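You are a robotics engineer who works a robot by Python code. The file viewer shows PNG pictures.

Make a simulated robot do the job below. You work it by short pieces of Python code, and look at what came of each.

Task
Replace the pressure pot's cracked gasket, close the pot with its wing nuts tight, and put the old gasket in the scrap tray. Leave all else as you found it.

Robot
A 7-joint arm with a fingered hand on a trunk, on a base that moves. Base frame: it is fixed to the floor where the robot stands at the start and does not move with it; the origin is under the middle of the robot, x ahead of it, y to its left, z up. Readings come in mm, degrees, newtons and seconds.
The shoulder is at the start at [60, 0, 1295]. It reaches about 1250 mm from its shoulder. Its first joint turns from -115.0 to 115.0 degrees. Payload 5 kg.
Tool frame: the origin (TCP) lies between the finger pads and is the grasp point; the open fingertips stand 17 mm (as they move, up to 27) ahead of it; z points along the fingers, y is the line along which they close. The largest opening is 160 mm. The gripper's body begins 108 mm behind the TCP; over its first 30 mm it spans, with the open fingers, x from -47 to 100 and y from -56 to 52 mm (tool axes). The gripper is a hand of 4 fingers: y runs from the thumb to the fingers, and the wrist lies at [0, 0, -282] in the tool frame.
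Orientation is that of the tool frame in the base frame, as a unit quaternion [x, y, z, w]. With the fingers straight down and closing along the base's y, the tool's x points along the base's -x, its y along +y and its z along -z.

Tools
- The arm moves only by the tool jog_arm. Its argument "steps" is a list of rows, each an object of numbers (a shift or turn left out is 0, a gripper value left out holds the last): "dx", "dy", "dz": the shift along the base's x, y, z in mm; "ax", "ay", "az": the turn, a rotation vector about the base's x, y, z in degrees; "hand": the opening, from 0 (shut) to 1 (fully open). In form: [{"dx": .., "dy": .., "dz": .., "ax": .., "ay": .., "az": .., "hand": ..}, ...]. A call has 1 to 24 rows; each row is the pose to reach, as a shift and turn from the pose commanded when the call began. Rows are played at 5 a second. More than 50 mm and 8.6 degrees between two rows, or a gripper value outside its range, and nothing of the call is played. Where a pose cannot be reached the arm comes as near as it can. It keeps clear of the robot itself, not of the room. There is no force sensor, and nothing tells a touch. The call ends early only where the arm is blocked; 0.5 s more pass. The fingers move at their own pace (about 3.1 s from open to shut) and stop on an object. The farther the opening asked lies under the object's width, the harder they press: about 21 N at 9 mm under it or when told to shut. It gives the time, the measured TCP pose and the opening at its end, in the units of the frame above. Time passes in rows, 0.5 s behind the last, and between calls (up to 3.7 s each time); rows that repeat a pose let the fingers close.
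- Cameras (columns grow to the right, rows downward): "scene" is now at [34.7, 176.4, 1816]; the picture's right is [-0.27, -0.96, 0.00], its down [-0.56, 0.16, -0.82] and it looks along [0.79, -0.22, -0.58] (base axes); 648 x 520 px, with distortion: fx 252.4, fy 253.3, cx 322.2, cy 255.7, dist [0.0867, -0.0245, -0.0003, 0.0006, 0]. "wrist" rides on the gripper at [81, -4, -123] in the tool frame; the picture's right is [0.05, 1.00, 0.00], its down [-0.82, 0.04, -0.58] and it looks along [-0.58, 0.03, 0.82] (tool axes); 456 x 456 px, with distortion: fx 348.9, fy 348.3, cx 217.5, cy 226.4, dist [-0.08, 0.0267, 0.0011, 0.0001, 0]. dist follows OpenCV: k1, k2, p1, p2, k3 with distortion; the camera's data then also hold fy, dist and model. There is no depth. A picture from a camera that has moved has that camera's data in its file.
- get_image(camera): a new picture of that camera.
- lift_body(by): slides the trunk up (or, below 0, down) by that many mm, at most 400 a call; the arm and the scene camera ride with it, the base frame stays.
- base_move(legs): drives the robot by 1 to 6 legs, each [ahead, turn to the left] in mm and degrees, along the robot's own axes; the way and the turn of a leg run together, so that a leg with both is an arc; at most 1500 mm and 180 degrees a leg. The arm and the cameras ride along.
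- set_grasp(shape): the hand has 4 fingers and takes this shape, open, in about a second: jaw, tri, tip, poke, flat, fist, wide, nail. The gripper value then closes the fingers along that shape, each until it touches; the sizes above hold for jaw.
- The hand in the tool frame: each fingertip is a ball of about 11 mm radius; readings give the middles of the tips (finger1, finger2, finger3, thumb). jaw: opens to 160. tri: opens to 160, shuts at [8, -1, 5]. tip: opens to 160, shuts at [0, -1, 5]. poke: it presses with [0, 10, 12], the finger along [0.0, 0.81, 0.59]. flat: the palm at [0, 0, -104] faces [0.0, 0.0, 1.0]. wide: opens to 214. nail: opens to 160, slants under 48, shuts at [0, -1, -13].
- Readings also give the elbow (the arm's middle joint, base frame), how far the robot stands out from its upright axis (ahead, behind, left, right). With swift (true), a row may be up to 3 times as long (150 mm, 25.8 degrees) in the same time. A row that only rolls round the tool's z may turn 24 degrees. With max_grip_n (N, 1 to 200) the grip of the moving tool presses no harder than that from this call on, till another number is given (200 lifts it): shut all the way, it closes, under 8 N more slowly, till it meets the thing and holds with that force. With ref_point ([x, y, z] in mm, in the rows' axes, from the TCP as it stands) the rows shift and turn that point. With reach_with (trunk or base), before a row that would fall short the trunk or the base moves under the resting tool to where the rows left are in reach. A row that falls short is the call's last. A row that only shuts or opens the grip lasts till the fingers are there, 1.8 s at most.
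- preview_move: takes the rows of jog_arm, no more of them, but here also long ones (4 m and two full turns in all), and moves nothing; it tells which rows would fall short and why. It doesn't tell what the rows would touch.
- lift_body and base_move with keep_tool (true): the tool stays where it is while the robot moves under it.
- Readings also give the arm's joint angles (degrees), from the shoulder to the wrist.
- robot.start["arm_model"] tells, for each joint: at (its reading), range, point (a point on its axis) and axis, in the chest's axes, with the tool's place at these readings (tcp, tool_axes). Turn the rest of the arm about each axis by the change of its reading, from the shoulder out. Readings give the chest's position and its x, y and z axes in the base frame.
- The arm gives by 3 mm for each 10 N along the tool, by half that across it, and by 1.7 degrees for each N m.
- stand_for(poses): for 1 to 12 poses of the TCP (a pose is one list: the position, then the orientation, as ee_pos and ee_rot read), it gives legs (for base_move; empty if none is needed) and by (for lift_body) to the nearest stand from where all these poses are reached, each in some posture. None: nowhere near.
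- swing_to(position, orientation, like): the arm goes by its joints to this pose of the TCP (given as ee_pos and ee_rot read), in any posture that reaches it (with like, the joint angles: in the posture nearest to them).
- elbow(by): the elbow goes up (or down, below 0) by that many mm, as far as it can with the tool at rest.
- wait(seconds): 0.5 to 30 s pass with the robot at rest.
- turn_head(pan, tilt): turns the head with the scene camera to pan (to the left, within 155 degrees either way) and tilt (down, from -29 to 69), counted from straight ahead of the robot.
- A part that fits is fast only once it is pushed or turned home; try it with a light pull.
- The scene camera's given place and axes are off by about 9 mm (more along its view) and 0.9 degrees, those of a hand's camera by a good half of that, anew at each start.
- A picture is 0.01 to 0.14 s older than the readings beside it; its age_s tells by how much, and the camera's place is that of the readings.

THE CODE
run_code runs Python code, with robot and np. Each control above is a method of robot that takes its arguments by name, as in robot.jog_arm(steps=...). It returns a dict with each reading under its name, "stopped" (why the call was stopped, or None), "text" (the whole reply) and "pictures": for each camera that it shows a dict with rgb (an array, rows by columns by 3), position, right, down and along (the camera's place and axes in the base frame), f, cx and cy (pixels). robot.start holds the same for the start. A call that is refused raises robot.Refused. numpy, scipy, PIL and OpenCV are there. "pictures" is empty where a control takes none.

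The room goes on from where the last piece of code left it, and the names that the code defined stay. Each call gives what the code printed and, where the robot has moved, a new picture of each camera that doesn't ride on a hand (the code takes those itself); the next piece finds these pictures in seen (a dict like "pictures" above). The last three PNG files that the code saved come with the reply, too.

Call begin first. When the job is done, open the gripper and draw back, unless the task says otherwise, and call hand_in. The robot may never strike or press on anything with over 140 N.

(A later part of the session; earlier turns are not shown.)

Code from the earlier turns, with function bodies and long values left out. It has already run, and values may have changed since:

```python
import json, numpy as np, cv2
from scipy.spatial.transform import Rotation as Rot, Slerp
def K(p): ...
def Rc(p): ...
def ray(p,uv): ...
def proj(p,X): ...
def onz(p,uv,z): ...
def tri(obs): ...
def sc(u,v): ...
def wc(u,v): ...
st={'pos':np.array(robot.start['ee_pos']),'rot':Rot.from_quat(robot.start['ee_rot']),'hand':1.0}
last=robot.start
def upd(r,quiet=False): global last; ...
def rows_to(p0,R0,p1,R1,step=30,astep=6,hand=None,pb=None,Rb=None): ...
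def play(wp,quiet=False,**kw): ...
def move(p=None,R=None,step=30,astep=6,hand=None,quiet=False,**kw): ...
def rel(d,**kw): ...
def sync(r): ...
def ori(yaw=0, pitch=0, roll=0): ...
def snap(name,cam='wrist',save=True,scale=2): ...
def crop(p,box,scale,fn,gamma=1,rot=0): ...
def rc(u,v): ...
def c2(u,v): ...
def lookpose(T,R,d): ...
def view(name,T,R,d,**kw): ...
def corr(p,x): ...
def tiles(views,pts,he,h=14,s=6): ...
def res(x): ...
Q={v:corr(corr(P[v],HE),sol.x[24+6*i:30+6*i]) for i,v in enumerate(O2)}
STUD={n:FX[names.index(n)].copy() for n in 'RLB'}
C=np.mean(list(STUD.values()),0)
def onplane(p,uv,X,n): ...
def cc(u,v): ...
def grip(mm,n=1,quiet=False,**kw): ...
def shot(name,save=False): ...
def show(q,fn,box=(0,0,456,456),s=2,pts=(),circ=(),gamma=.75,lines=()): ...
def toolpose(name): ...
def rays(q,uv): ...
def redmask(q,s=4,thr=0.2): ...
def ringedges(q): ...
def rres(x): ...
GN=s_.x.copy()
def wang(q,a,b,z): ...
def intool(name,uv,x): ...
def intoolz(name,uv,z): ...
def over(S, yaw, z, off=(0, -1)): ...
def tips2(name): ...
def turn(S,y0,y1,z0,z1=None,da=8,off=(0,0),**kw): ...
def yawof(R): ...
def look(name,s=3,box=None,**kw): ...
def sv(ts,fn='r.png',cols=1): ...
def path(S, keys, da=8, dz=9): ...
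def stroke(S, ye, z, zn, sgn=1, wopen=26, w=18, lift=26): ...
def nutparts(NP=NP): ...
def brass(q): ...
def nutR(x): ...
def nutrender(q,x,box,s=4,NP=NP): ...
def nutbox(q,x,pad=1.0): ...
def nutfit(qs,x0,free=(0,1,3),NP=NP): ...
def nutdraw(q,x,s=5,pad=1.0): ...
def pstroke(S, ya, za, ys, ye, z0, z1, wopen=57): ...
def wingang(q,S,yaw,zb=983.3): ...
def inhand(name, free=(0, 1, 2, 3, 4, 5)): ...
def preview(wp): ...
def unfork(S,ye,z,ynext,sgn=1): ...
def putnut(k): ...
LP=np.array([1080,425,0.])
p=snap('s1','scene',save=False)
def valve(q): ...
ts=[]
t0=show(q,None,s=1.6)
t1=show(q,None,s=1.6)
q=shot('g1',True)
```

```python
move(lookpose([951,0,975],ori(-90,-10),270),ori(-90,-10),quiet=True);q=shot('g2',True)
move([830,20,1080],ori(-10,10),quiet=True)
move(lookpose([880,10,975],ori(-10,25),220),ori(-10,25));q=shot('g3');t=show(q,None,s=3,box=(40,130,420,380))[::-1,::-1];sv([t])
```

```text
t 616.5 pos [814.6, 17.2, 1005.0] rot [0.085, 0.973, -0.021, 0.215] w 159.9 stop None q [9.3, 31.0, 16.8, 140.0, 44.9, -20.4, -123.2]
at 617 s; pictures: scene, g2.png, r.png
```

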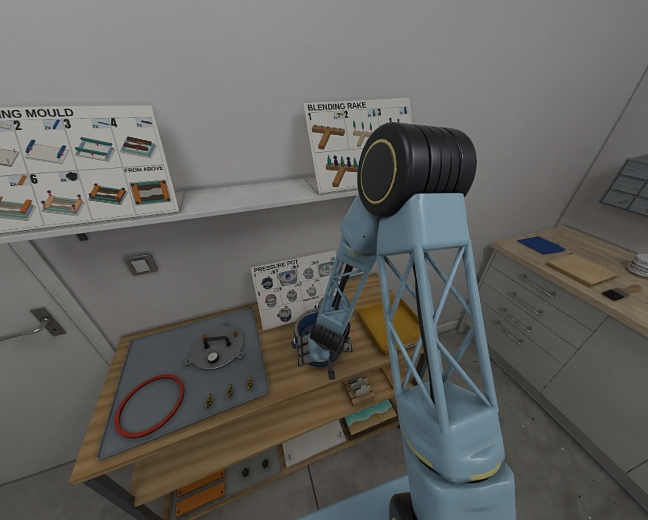

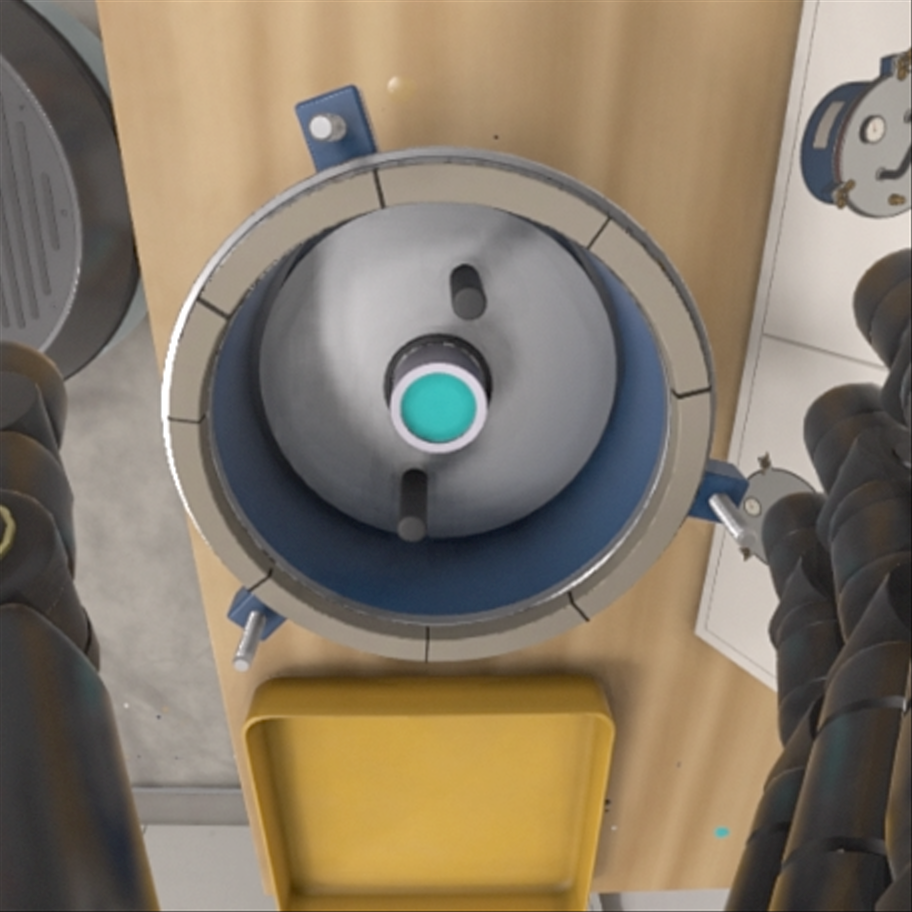

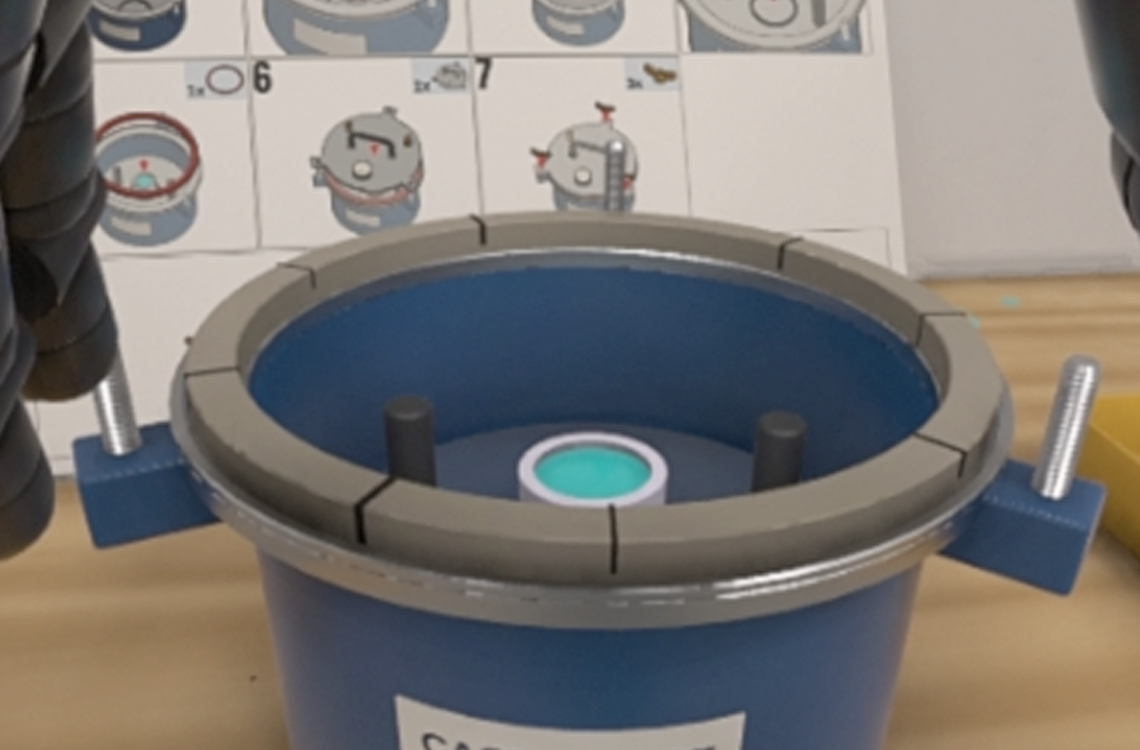

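```python
c1_={'A':((483,186),(478,223)),'B':((612,243),(590,272)),'C':((706,416),(668,419)),'D':((645,591),(625,579)),'E':((497,678),(492,657)),'F':((247,610),(267,594)),'G':((170,454),(203,455)),'H':((254,253),(277,279))}
c2_={'A':((168,419),(202,421)),'B':((198,298),(228,317)),'C':((376,169),(384,207)),'D':((611,218),(588,248)),'E':((710,391),(680,397)),'F':((588,621),(575,604)),'G':((427,662),(428,638)),'H':((248,591),(269,578))}
for k in c1_:
    o=[tri([(Q['g1'],wc(*c1_[k][i])),(Q['g2'],wc(*c2_[k][i]))])[0] for i in(0,1)]
    print(k,o[0],np.linalg.norm((o[0]-C)[:2]).round(1),o[1],np.linalg.norm((o[1]-C)[:2]).round(1))
def g3(u,v): return (40+(1139-u)/3,130+(749-v)/3)
for k,a,b in[('R',(170,256),(241,665)),('L',(768,395),(321,127)),('B',(375,738),(745,540))]:
    print(k,tri([(Q['g1'],wc(*a)),(Q['g2'],wc(*b))]),STUD[k])
print('postR',tri([(Q['g1'],wc(316,415)),(Q['g2'],wc(412,527)),(Q['g3'],g3(780,422))]),'postL',tri([(Q['g1'],wc(556,466)),(Q['g2'],wc(469,304)),(Q['g3'],g3(408,405))]),'cup',tri([(Q['g1'],wc(437,428)),(Q['g2'],wc(439,407)),(Q['g3'],g3(593,468))]))
def oncyl(q,uv,r,far=False):
    o,d=ray(q,uv);a=d[:2]@d[:2];b=2*d[:2]@(o-C)[:2];c=(o-C)[:2]@(o-C)[:2]-r*r
    t=(-b+(1 if far else -1)*np.sqrt(b*b-4*a*c))/2/a;return o+t*d
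print('crack top/bottom',oncyl(Q['g3'],g3(615,537),103),oncyl(Q['g3'],g3(614,573),103),oncyl(Q['g3'],g3(612,587),103))
def circ(c,r,z,n=90):
    a=np.linspace(0,2*np.pi,n,endpoint=False);return np.c_[c[0]+r*np.cos(a),c[1]+r*np.sin(a),np.full(n,z)]
t=show(Q['g3'],None,s=4,box=(60,130,400,330),lines=[circ(C,103,975),circ(C,91,975),circ(C,106.5,966)])[::-1,::-1];sv([t])
tr=[tri([(Q['g2'],wc(*a)),(Q['h0'],(b[0]/1.6,b[1]/1.6))]) for a,b in[((248,720),(257,462))]];print(tr)
```

```text
A [848.23   9.3  972.93] 103.4 [860.62   8.43 971.44] 91.0
B [864.45  55.82 973.64] 103.2 [874.69  49.32 973.66] 91.1
C [925.95 100.45 973.51] 103.6 [928.88  87.88 968.84] 90.7
D [1004.41   89.    972.53] 103.7 [997.62  78.93 974.52] 91.5
E [1050.47   29.83  973.5 ] 103.6 [1039.71   26.78  973.05] 92.4
F [1020.35  -78.73  972.68] 104.8 [1013.39  -70.45  971.24] 94.0
G [ 951.17 -105.74  971.47] 105.8 [951.22 -92.86 970.51] 92.9
H [873.49 -69.23 972.73] 104.1 [882.6  -61.59 972.85] 92.2
R (array([873.59, -91.88, 993.08]), [0.1, 0.1]) [873.78 -90.77 994.18]
L (array([911.26, 112.52, 993.76]), [0.1, 0.1]) [911.21 112.4  994.06]
B (array([1068.67,  -22.36,  992.8 ]), [0.3, 0.3]) [1068.72  -21.58  993.78]
postR (array([941.42, -50.35, 948.38]), [1.9, 1.4, 1.1]) postL (array([959.8 ,  51.18, 948.65]), [1.5, 0.9, 0.8]) cup (array([950.99,   0.33, 930.63]), [1.8, 1.5, 1.0])
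crack top/bottom [848.72   9.98 977.25] [848.71   9.92 969.38] [848.74  10.19 966.23]
[(array([ 841.93, -234.13,  888.37]), [1.2, 1.2])]
at 617 s; pictures: r.png
```

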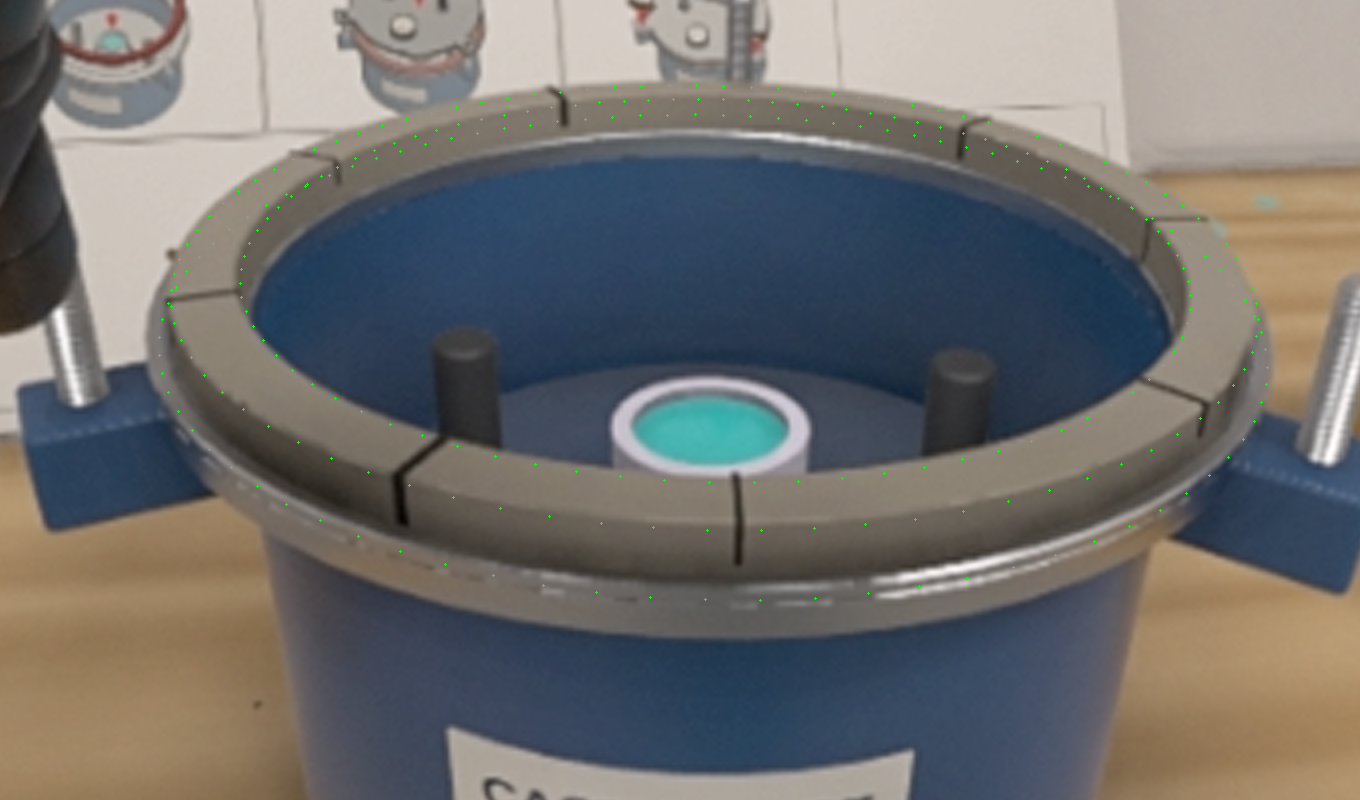

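```python
move([800,0,1080],ori(-10,10),quiet=True)
move([860,-200,1130],ori(-10,0),quiet=True)
move(lookpose([1000,-350,850],ori(0,-10),420),ori(0,-10));q=shot('y1',True)
r=robot.set_grasp(shape='wide');print(r['gripper_width'],r['fingertips'])
def hand(h,n=1,**kw):
    r=play([(st['pos'],st['rot'],h)]*n,quiet=True,**kw);print('hand',h,'w',r['gripper_width'],r['fingertips']);return r
for h in(1,.97,.94,.9,.85,1): hand(h,3)
move(lookpose([1000,-350,850],ori(-80,0),420),ori(-80,0));q=shot('y2',True)
```

```text
t 623.1 pos [879.0, -358.5, 1094.2] rot [0.001, 0.996, 0.002, -0.086] w 159.9 stop None q [0.3, 49.3, -44.5, 90.8, 30.3, 62.5, -142.7]
212.2 [[30.1, 117.2, -11.2], [0.2, 117.4, -10.1], [-30.0, 116.1, -9.5], [-0.5, -118.3, -14.4]]
hand 1 w 212.8 [[30.5, 118.9, -11.2], [0.3, 117.5, -11.6], [-29.9, 117.9, -10.7], [-0.5, -119.6, -15.5]]
hand 0.97 w 209.1 [[29.8, 114.6, -9.3], [0.1, 115.2, -9.9], [-29.3, 114.0, -9.2], [0.7, -116.5, -13.8]]
hand 0.94 w 199.7 [[30.2, 111.2, -8.1], [0.9, 109.9, -7.5], [-30.4, 111.7, -8.1], [0.4, -113.1, -9.4]]
hand 0.9 w 193.6 [[30.2, 106.8, -4.3], [-0.1, 107.3, -5.0], [-30.4, 107.3, -4.2], [0.0, -109.5, -7.3]]
hand 0.85 w 182.7 [[29.8, 100.6, -0.3], [0.0, 102.4, -1.0], [-29.9, 101.2, 0.2], [0.3, -101.6, -1.8]]
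hand 1 w 212.7 [[30.1, 119.5, -12.3], [-0.2, 117.9, -10.6], [-29.9, 119.3, -12.5], [0.9, -119.5, -15.4]]
t 634.8 pos [962.7, -191.4, 1071.0] rot [0.645, 0.764, -0.002, 0.0] w 212.8 stop None q [-22.2, 55.1, -57.9, 96.8, 53.3, 59.8, -64.0]
at 635 s; pictures: scene, y1.png, y2.png
```

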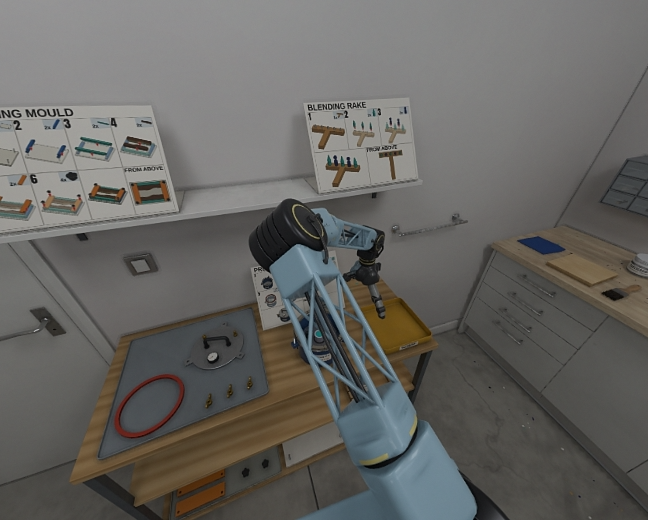

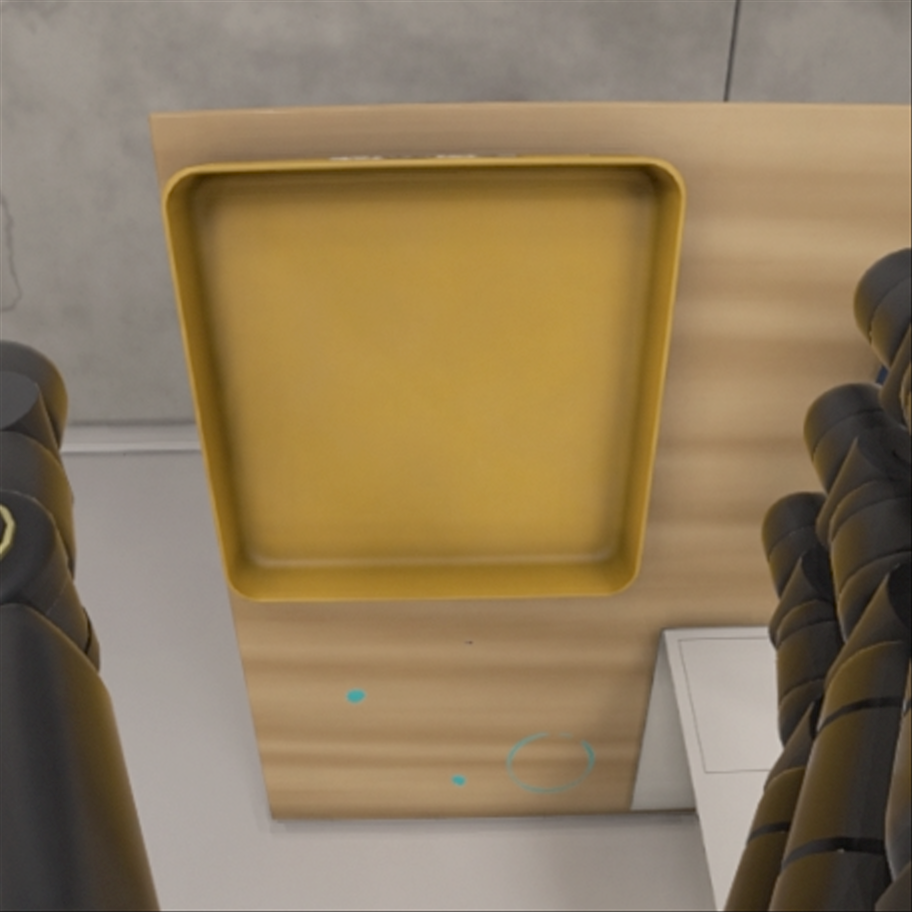

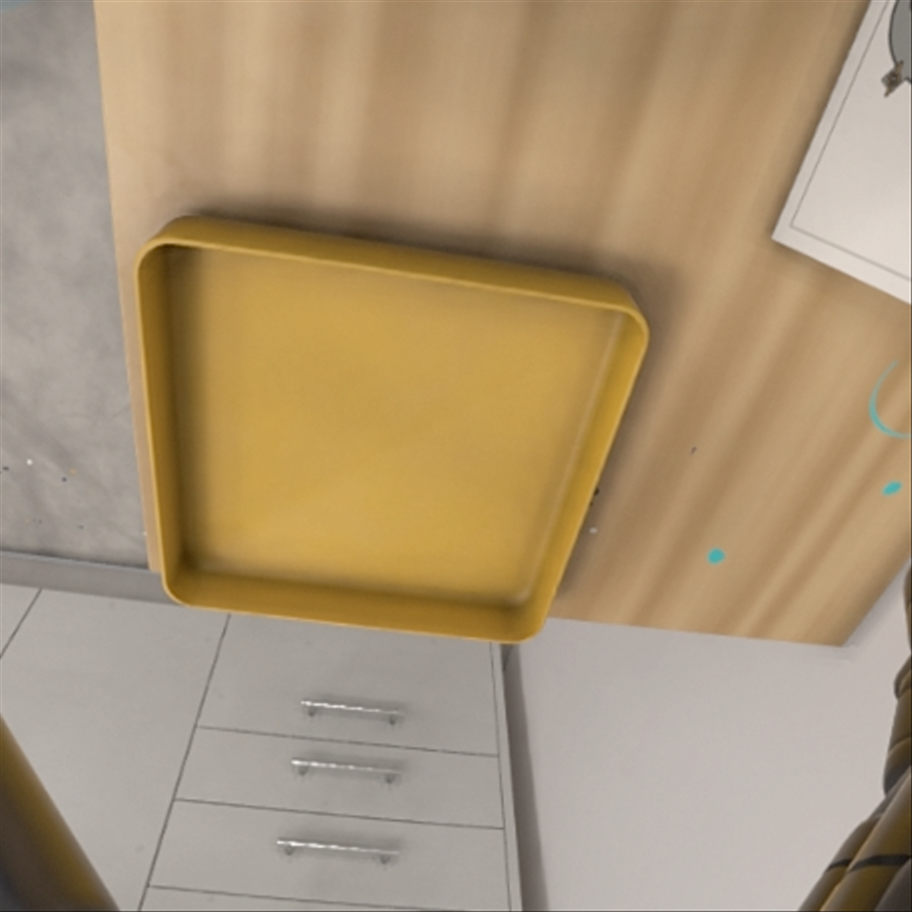

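```python
TC=[tri([(Q['y1'],wc(*a)),(Q['y2'],wc(*b))]) for a,b in[((678,167),(146,250)),((172,172),(171,597)),((633,588),(643,320)),((236,595),(532,638))]]
for t in TC: print(t)
TRAY=np.mean([t[0] for t in TC],0);print(TRAY)
print('spot',tri([(Q['y1'],wc(355,696)),(Q['y2'],wc(716,556))]))
CG=np.array([951.2,-0.3,975])
move(*over(CG,-17,1070,(0,0)),step=25,quiet=True)
move(*over(CG,-17,1000,(0,0)),step=10)
q=shot('g4');t=show(q,None,s=2,lines=[circ(CG,103,975),circ(CG,91,975)],circ=tips2('g4'));sv([t])
p=snap('s1','scene',save=False);crop(p,(260,280,390,380),8,'s.png',gamma=.7)
```

```text
(array([ 836.33, -248.4 ,  879.55]), [1.5, 1.5])
(array([ 848.38, -483.53,  878.69]), [0.9, 0.9])
(array([1071.92, -231.03,  882.65]), [0.6, 0.6])
(array([1091.57, -472.15,  875.93]), [0.5, 0.5])
[ 962.05 -358.78  879.2 ]
spot (array([1209.14, -403.3 ,  838.87]), [0.5, 0.5])
t 639.7 pos [949.9, -0.4, 999.1] rot [0.147, 0.989, 0.0, -0.003] w 212.8 stop None q [-30.5, 50.5, -41.7, 103.6, 46.6, 45.1, -109.2]
at 640 s; pictures: scene, r.png, s.png
```

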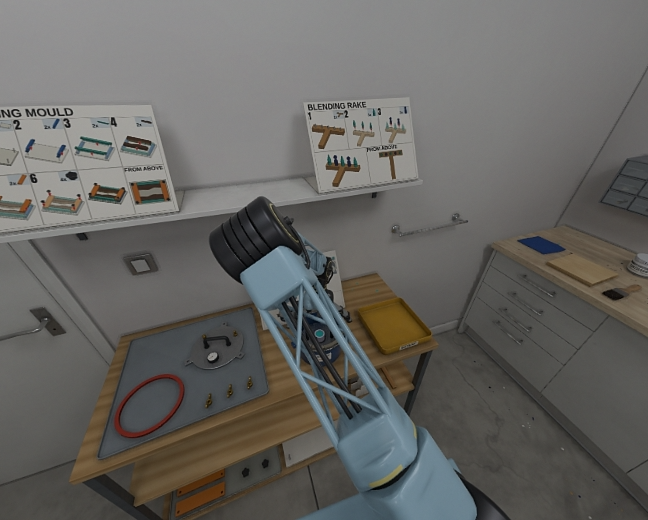

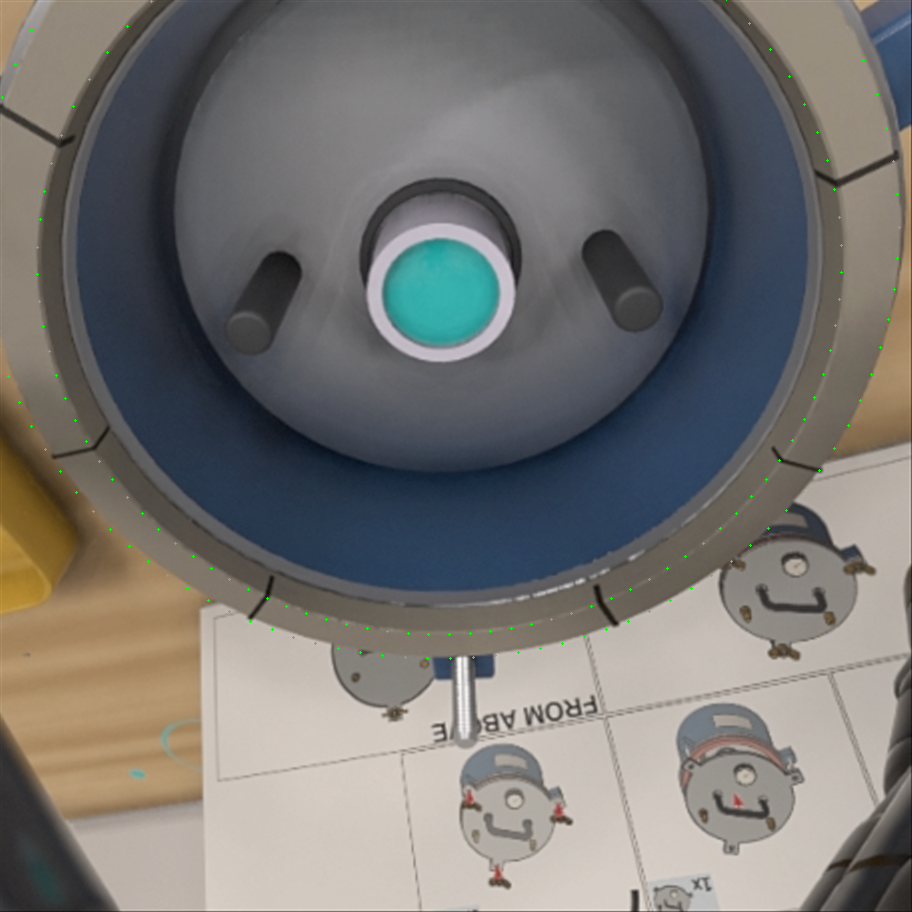

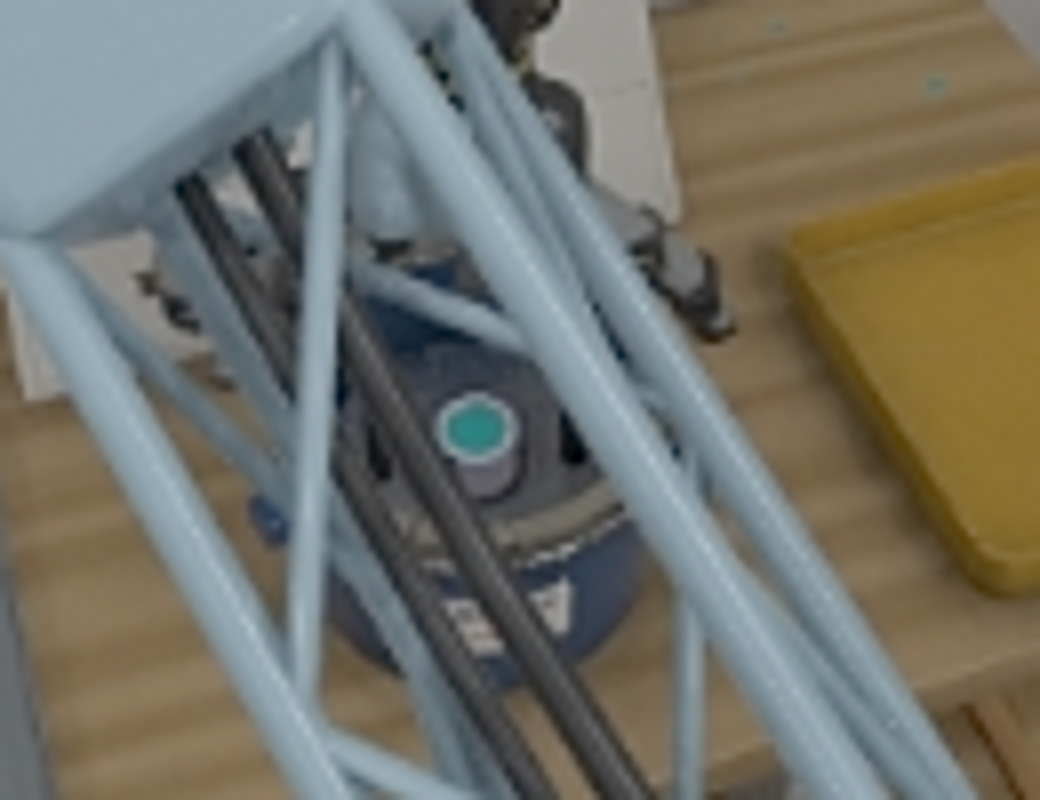

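```python
def wpose(c,yaw,z,roll=-0.7):
    return np.array([c[0],c[1],z],float),ori(yaw)*Rot.from_euler('x',roll,degrees=True)
move(*wpose(CG,-17,975),step=6,quiet=True)
move(*wpose(CG,-17,964.5),step=2)
q=shot('g5');t0=show(q,None,s=1.5,lines=[circ(CG,103,975),circ(CG,91,975)]);print(q['tips'])
hand(.97,2);hand(.91,4)
q=shot('g6');t1=show(q,None,s=1.5,lines=[circ(CG,103,975),circ(CG,91,975)]);print(q['tcp'])
rel([0,0,12],step=2)
q=shot('g7');t2=show(q,None,s=1.5,lines=[circ(CG,103,975),circ(CG,91,975)]);print(q['tips'],last['gripper_width'])
sv([t0,t1,t2],cols=2)
```

```text
t 643.1 pos [951.0, 1.3, 964.5] rot [0.147, 0.989, 0.004, 0.002] w 212.8 stop None q [-28.9, 52.7, -39.3, 103.9, 49.7, 42.0, -111.7]
[[  30.1  119.5  -12.3]
 [  -0.2  117.9  -10.6]
 [ -29.9  119.3  -12.5]
 [   0.9 -119.5  -15.4]]
hand 0.97 w 205.6 [[29.8, 115.2, -9.5], [0.1, 115.4, -10.7], [-30.1, 115.3, -9.8], [0.0, -115.8, -11.7]]
hand 0.91 w 196.6 [[30.8, 109.5, -5.9], [-0.2, 110.5, -8.1], [-30.5, 110.3, -6.0], [-0.1, -112.9, -9.1]]
[950.2   0.5 966.7]
t 648.2 pos [951.7, -0.4, 975.4] rot [0.148, 0.989, 0.004, 0.003] w 196.0 stop None q [-29.2, 51.9, -39.8, 103.9, 48.7, 42.7, -111.1]
[[  29.7  107.    -4.1]
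 [  -0.5  112.1   -7.6]
 [ -30.1  108.2   -5.1]
 [   0.2 -111.5   -8.2]] 198.6
at 649 s; pictures: scene, r.png
```

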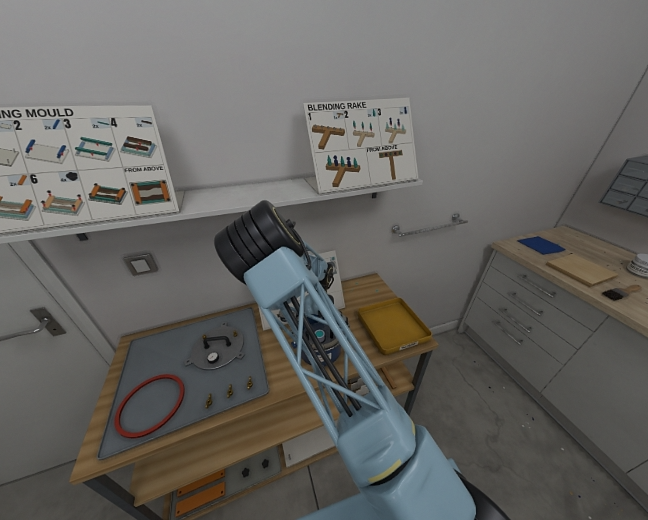

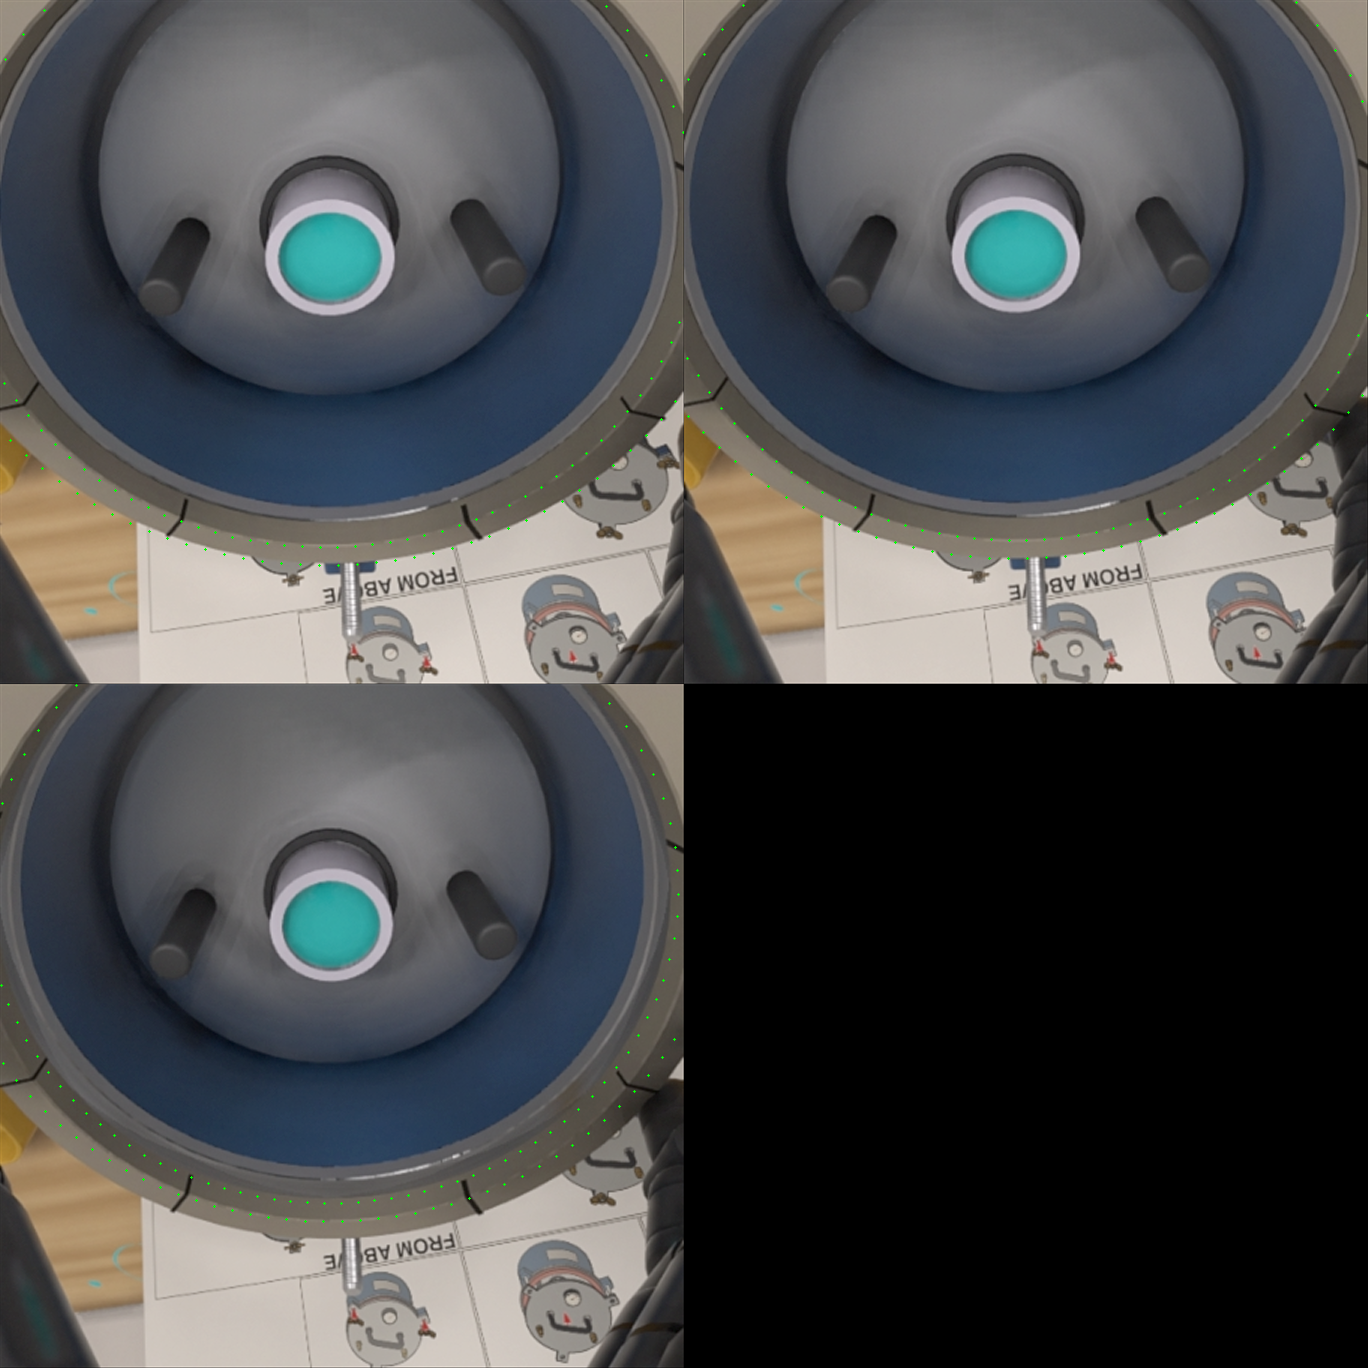

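```python
move(*wpose(CG,-17,1005),step=4,quiet=True)
q=shot('g8');t0=show(q,None,s=1.5);print(q['tips'],last['gripper_width'])
move(*wpose(CG,-17,1030),step=8,quiet=True)
TP=TRAY+np.array([-4,-4.5,0])
move(*wpose(TP,-41.3,1030),step=18,astep=3,quiet=True)
move(*wpose(TP,-41.3,910),step=12)
q=shot('g9');t1=show(q,None,s=1.5,pts=[t[0] for t in TC]);print(q['tips'],last['gripper_width'],last['elbow']);sv([t0,t1],cols=2)
p=snap('s1','scene',save=False);crop(p,(320,260,460,380),8,'s.png',gamma=.7)
```

```text
[[  29.7  107.    -4.1]
 [   0.2  110.6   -8. ]
 [ -30.1  108.2   -5.1]
 [   0.2 -111.7   -8.2]] 193.1
t 659.8 pos [957.5, -363.6, 908.8] rot [0.352, 0.936, 0.006, 0.001] w 190.7 stop None q [2.6, 65.9, -41.6, 85.0, 53.2, 50.2, -112.0]
[[  29.7  107.    -4.1]
 [   0.2  110.6   -8. ]
 [ -30.1  108.2   -5.1]
 [   0.2 -111.5   -6.6]] 190.7 [758.1, -53.0, 1467.4]
at 660 s; pictures: scene, r.png, s.png
```

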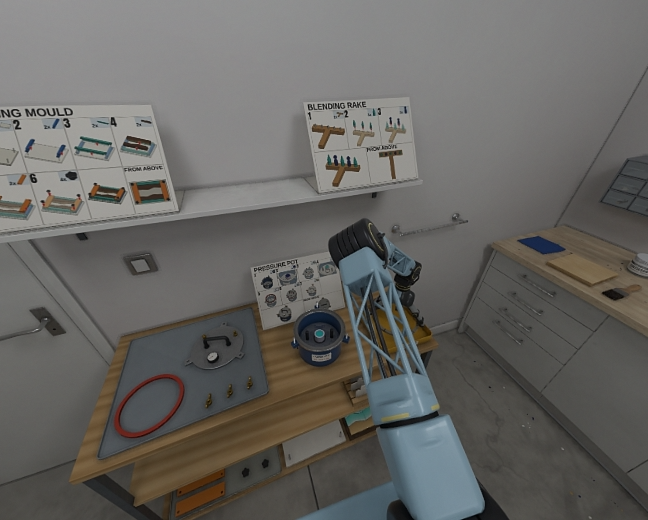

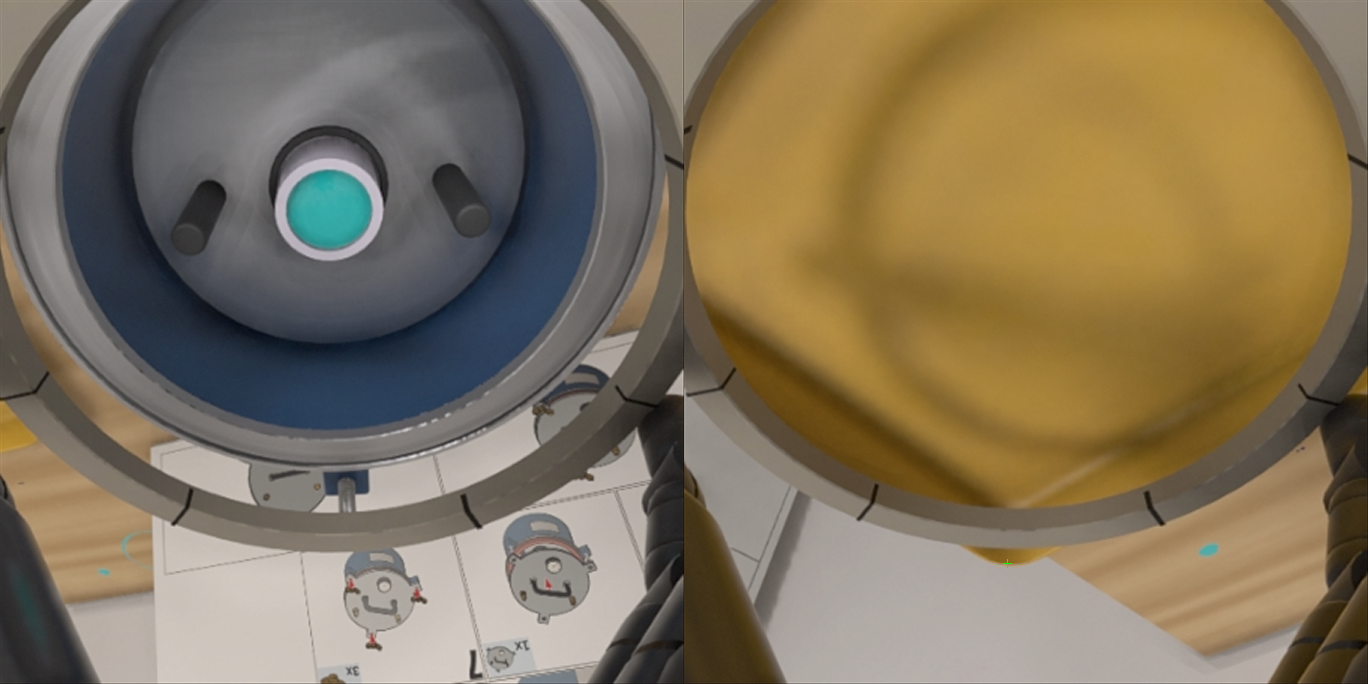

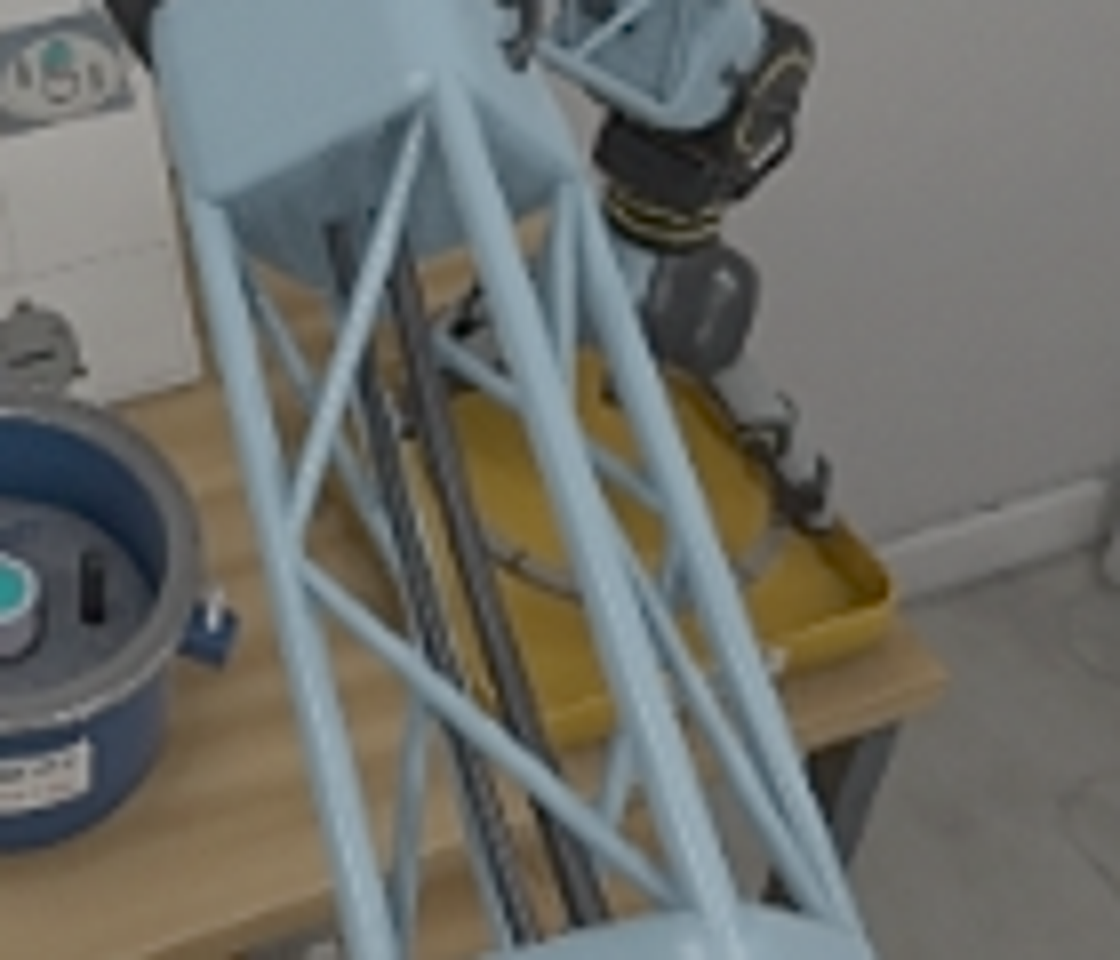

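```python
move(*wpose(TP,-41.3,862),step=10,quiet=True)
move(*wpose(TP,-41.3,851),step=4)
print(last['fingertips'])
hand(.95,1);hand(1,3)
q=shot('g10');t0=show(q,None,s=1.5)
move(*wpose(TP,-41.3,960),step=10,quiet=True)
move(lookpose([975,-355,850],ori(-20,-10),420),ori(-20,-10));q=shot('y3');t1=show(q,None,s=1.5,pts=[t[0] for t in TC]);sv([t0,t1],cols=2)
```

```text
t 662.6 pos [956.9, -363.7, 851.2] rot [0.352, 0.936, 0.005, 0.001] w 190.7 stop None q [3.8, 70.7, -39.8, 83.0, 55.9, 47.5, -113.0]
[[29.7, 107.0, -4.1], [0.2, 110.6, -8.0], [-30.1, 108.2, -5.1], [0.2, -111.5, -6.6]]
hand 0.95 w 203.7 [[30.9, 112.0, -8.3], [-0.2, 114.3, -9.2], [-30.1, 112.2, -8.2], [-0.4, -114.6, -11.8]]
hand 1 w 213.7 [[30.2, 118.5, -11.4], [0.5, 118.6, -10.5], [-29.9, 118.9, -11.8], [0.3, -119.5, -16.2]]
t 670.1 pos [858.2, -321.0, 1094.3] rot [0.172, 0.981, 0.015, -0.085] w 213.8 stop None q [-4.7, 48.5, -49.2, 96.5, 36.0, 63.5, -127.4]
at 671 s; pictures: scene, r.png
```

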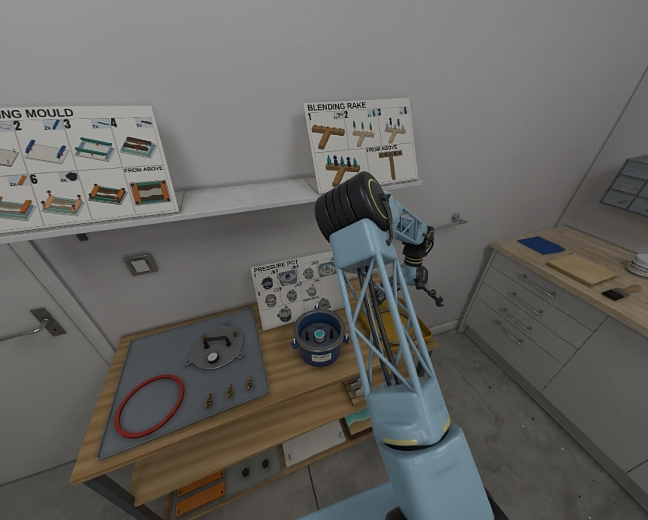

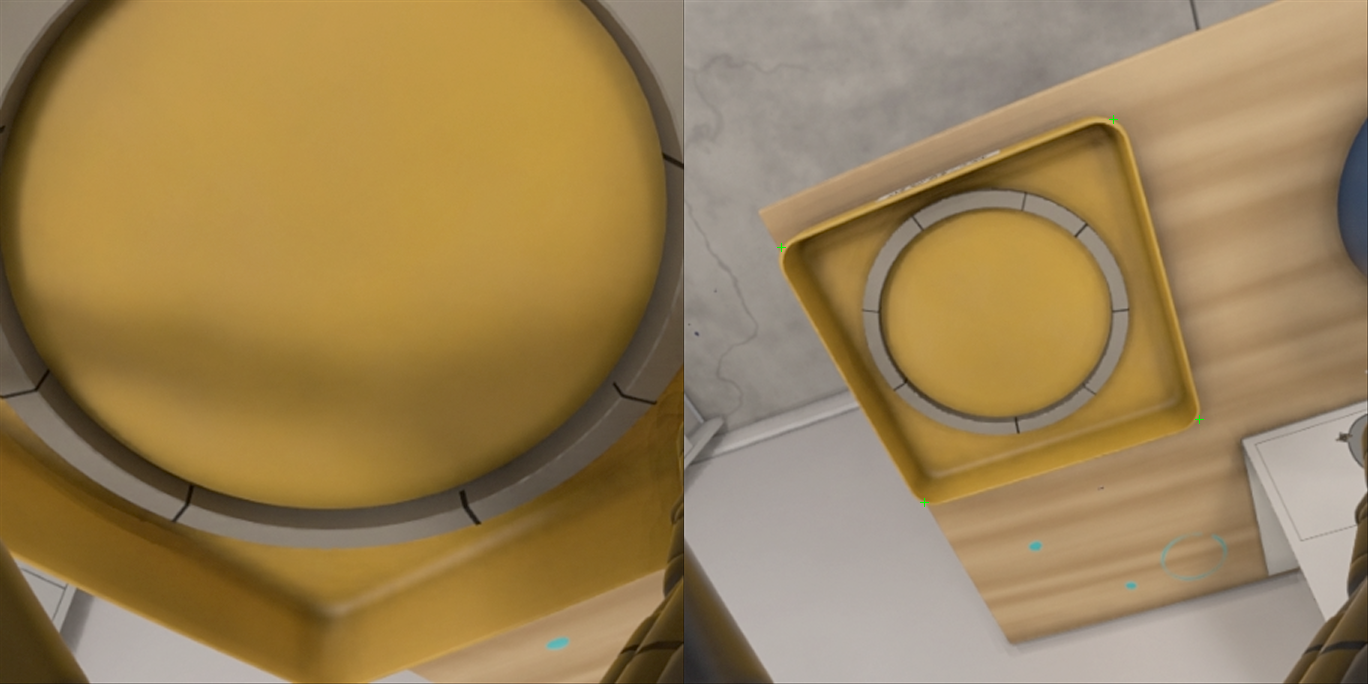

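```python
move([860,-100,1130],ori(-10,-10),step=25,quiet=True)
move(lookpose([945,0,970],ori(0,-15),250),ori(0,-15));q=shot('e1',True)
move([830,10,1080],ori(-10,10),quiet=True)
move(lookpose([880,10,970],ori(-10,15),200),ori(-10,15));q=shot('e2');t=show(q,None,s=3,box=(0,130,456,420))[::-1,::-1];sv([t])
```

```text
t 674.7 pos [905.9, -2.8, 1065.4] rot [0.0, 0.991, 0.0, -0.132] w 213.8 stop None q [-30.1, 48.0, -43.2, 98.8, 32.5, 63.6, -116.8]
t 677.7 pos [836.8, 15.2, 1000.1] rot [0.088, 0.988, -0.013, 0.129] w 213.8 stop None q [-21.9, 33.1, -20.8, 131.0, 67.3, 7.7, -140.6]
at 678 s; pictures: scene, e1.png, r.png
```

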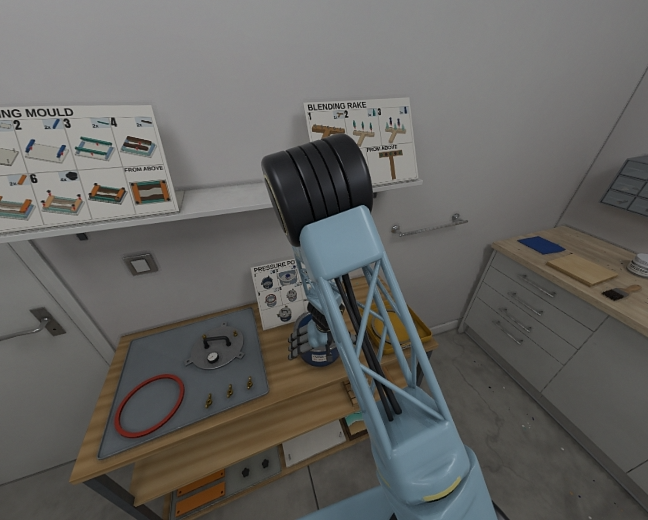

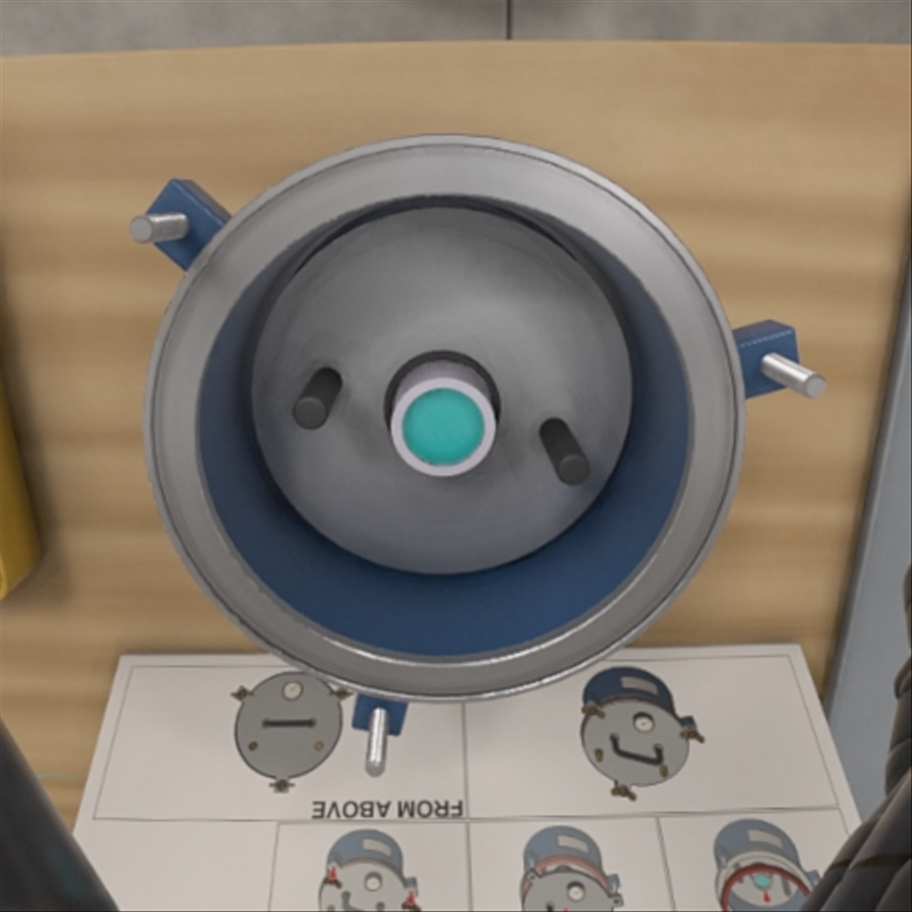

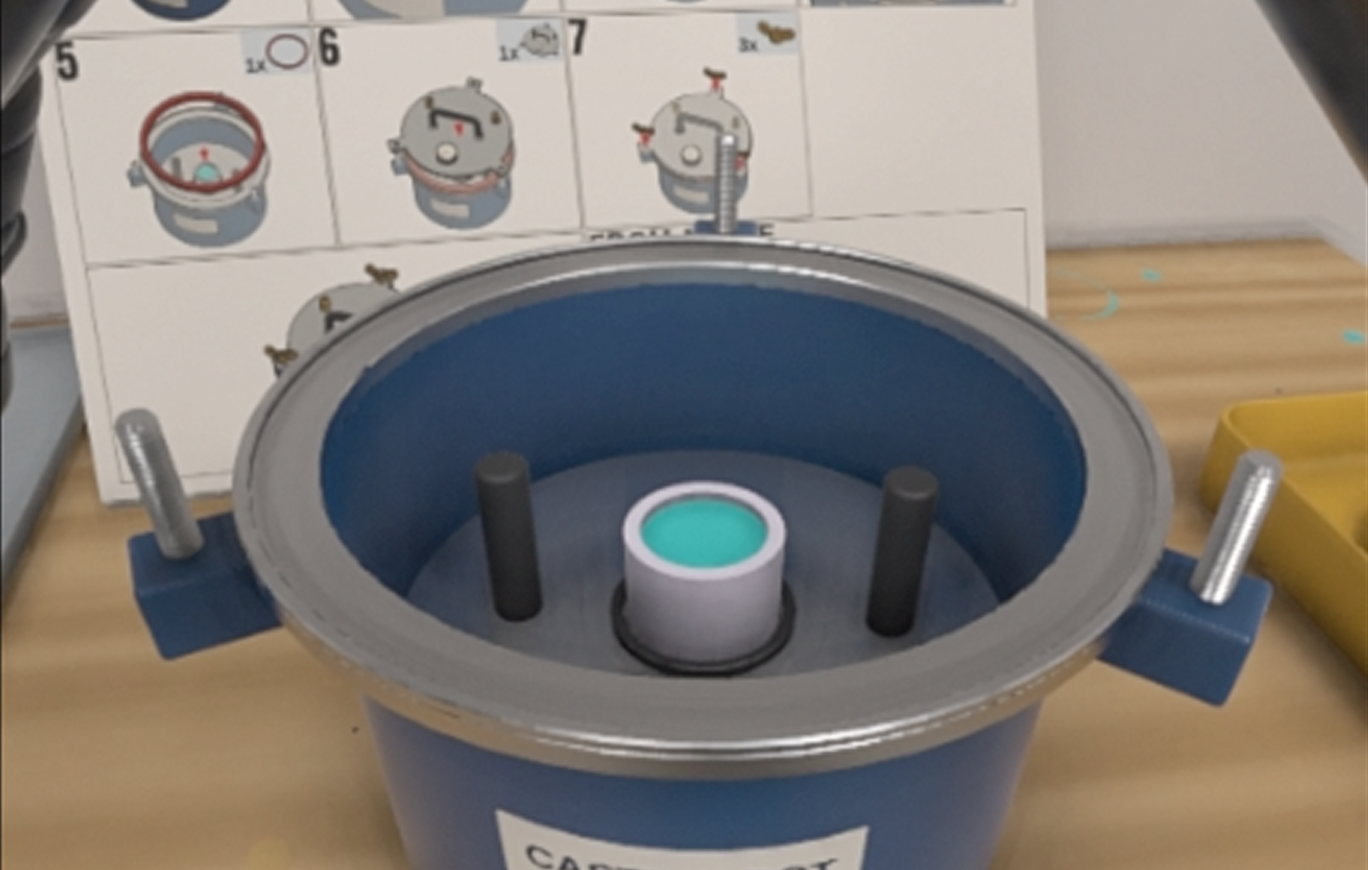

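```python
move([830,30,1090],ori(-10,0),quiet=True)
move([880,500,1050],ori(-40),step=25,quiet=True)
GC=GN[:2].copy()
move(*wpose(GC,-40,930),step=20)
q=shot('n1');t=show(q,None,s=2,lines=[circ(GC,103,854),circ(GC,91,854),circ(GC,91,845)]);sv([t]);print(last['elbow'])
```

```text
t 686.5 pos [910.7, 634.9, 929.2] rot [0.343, 0.939, 0.003, 0.003] w 213.8 stop None q [-64.6, 76.2, -45.2, 55.5, 49.7, 64.1, -25.9]
[531.3, 428.3, 1384.3]
at 687 s; pictures: scene, r.png
```

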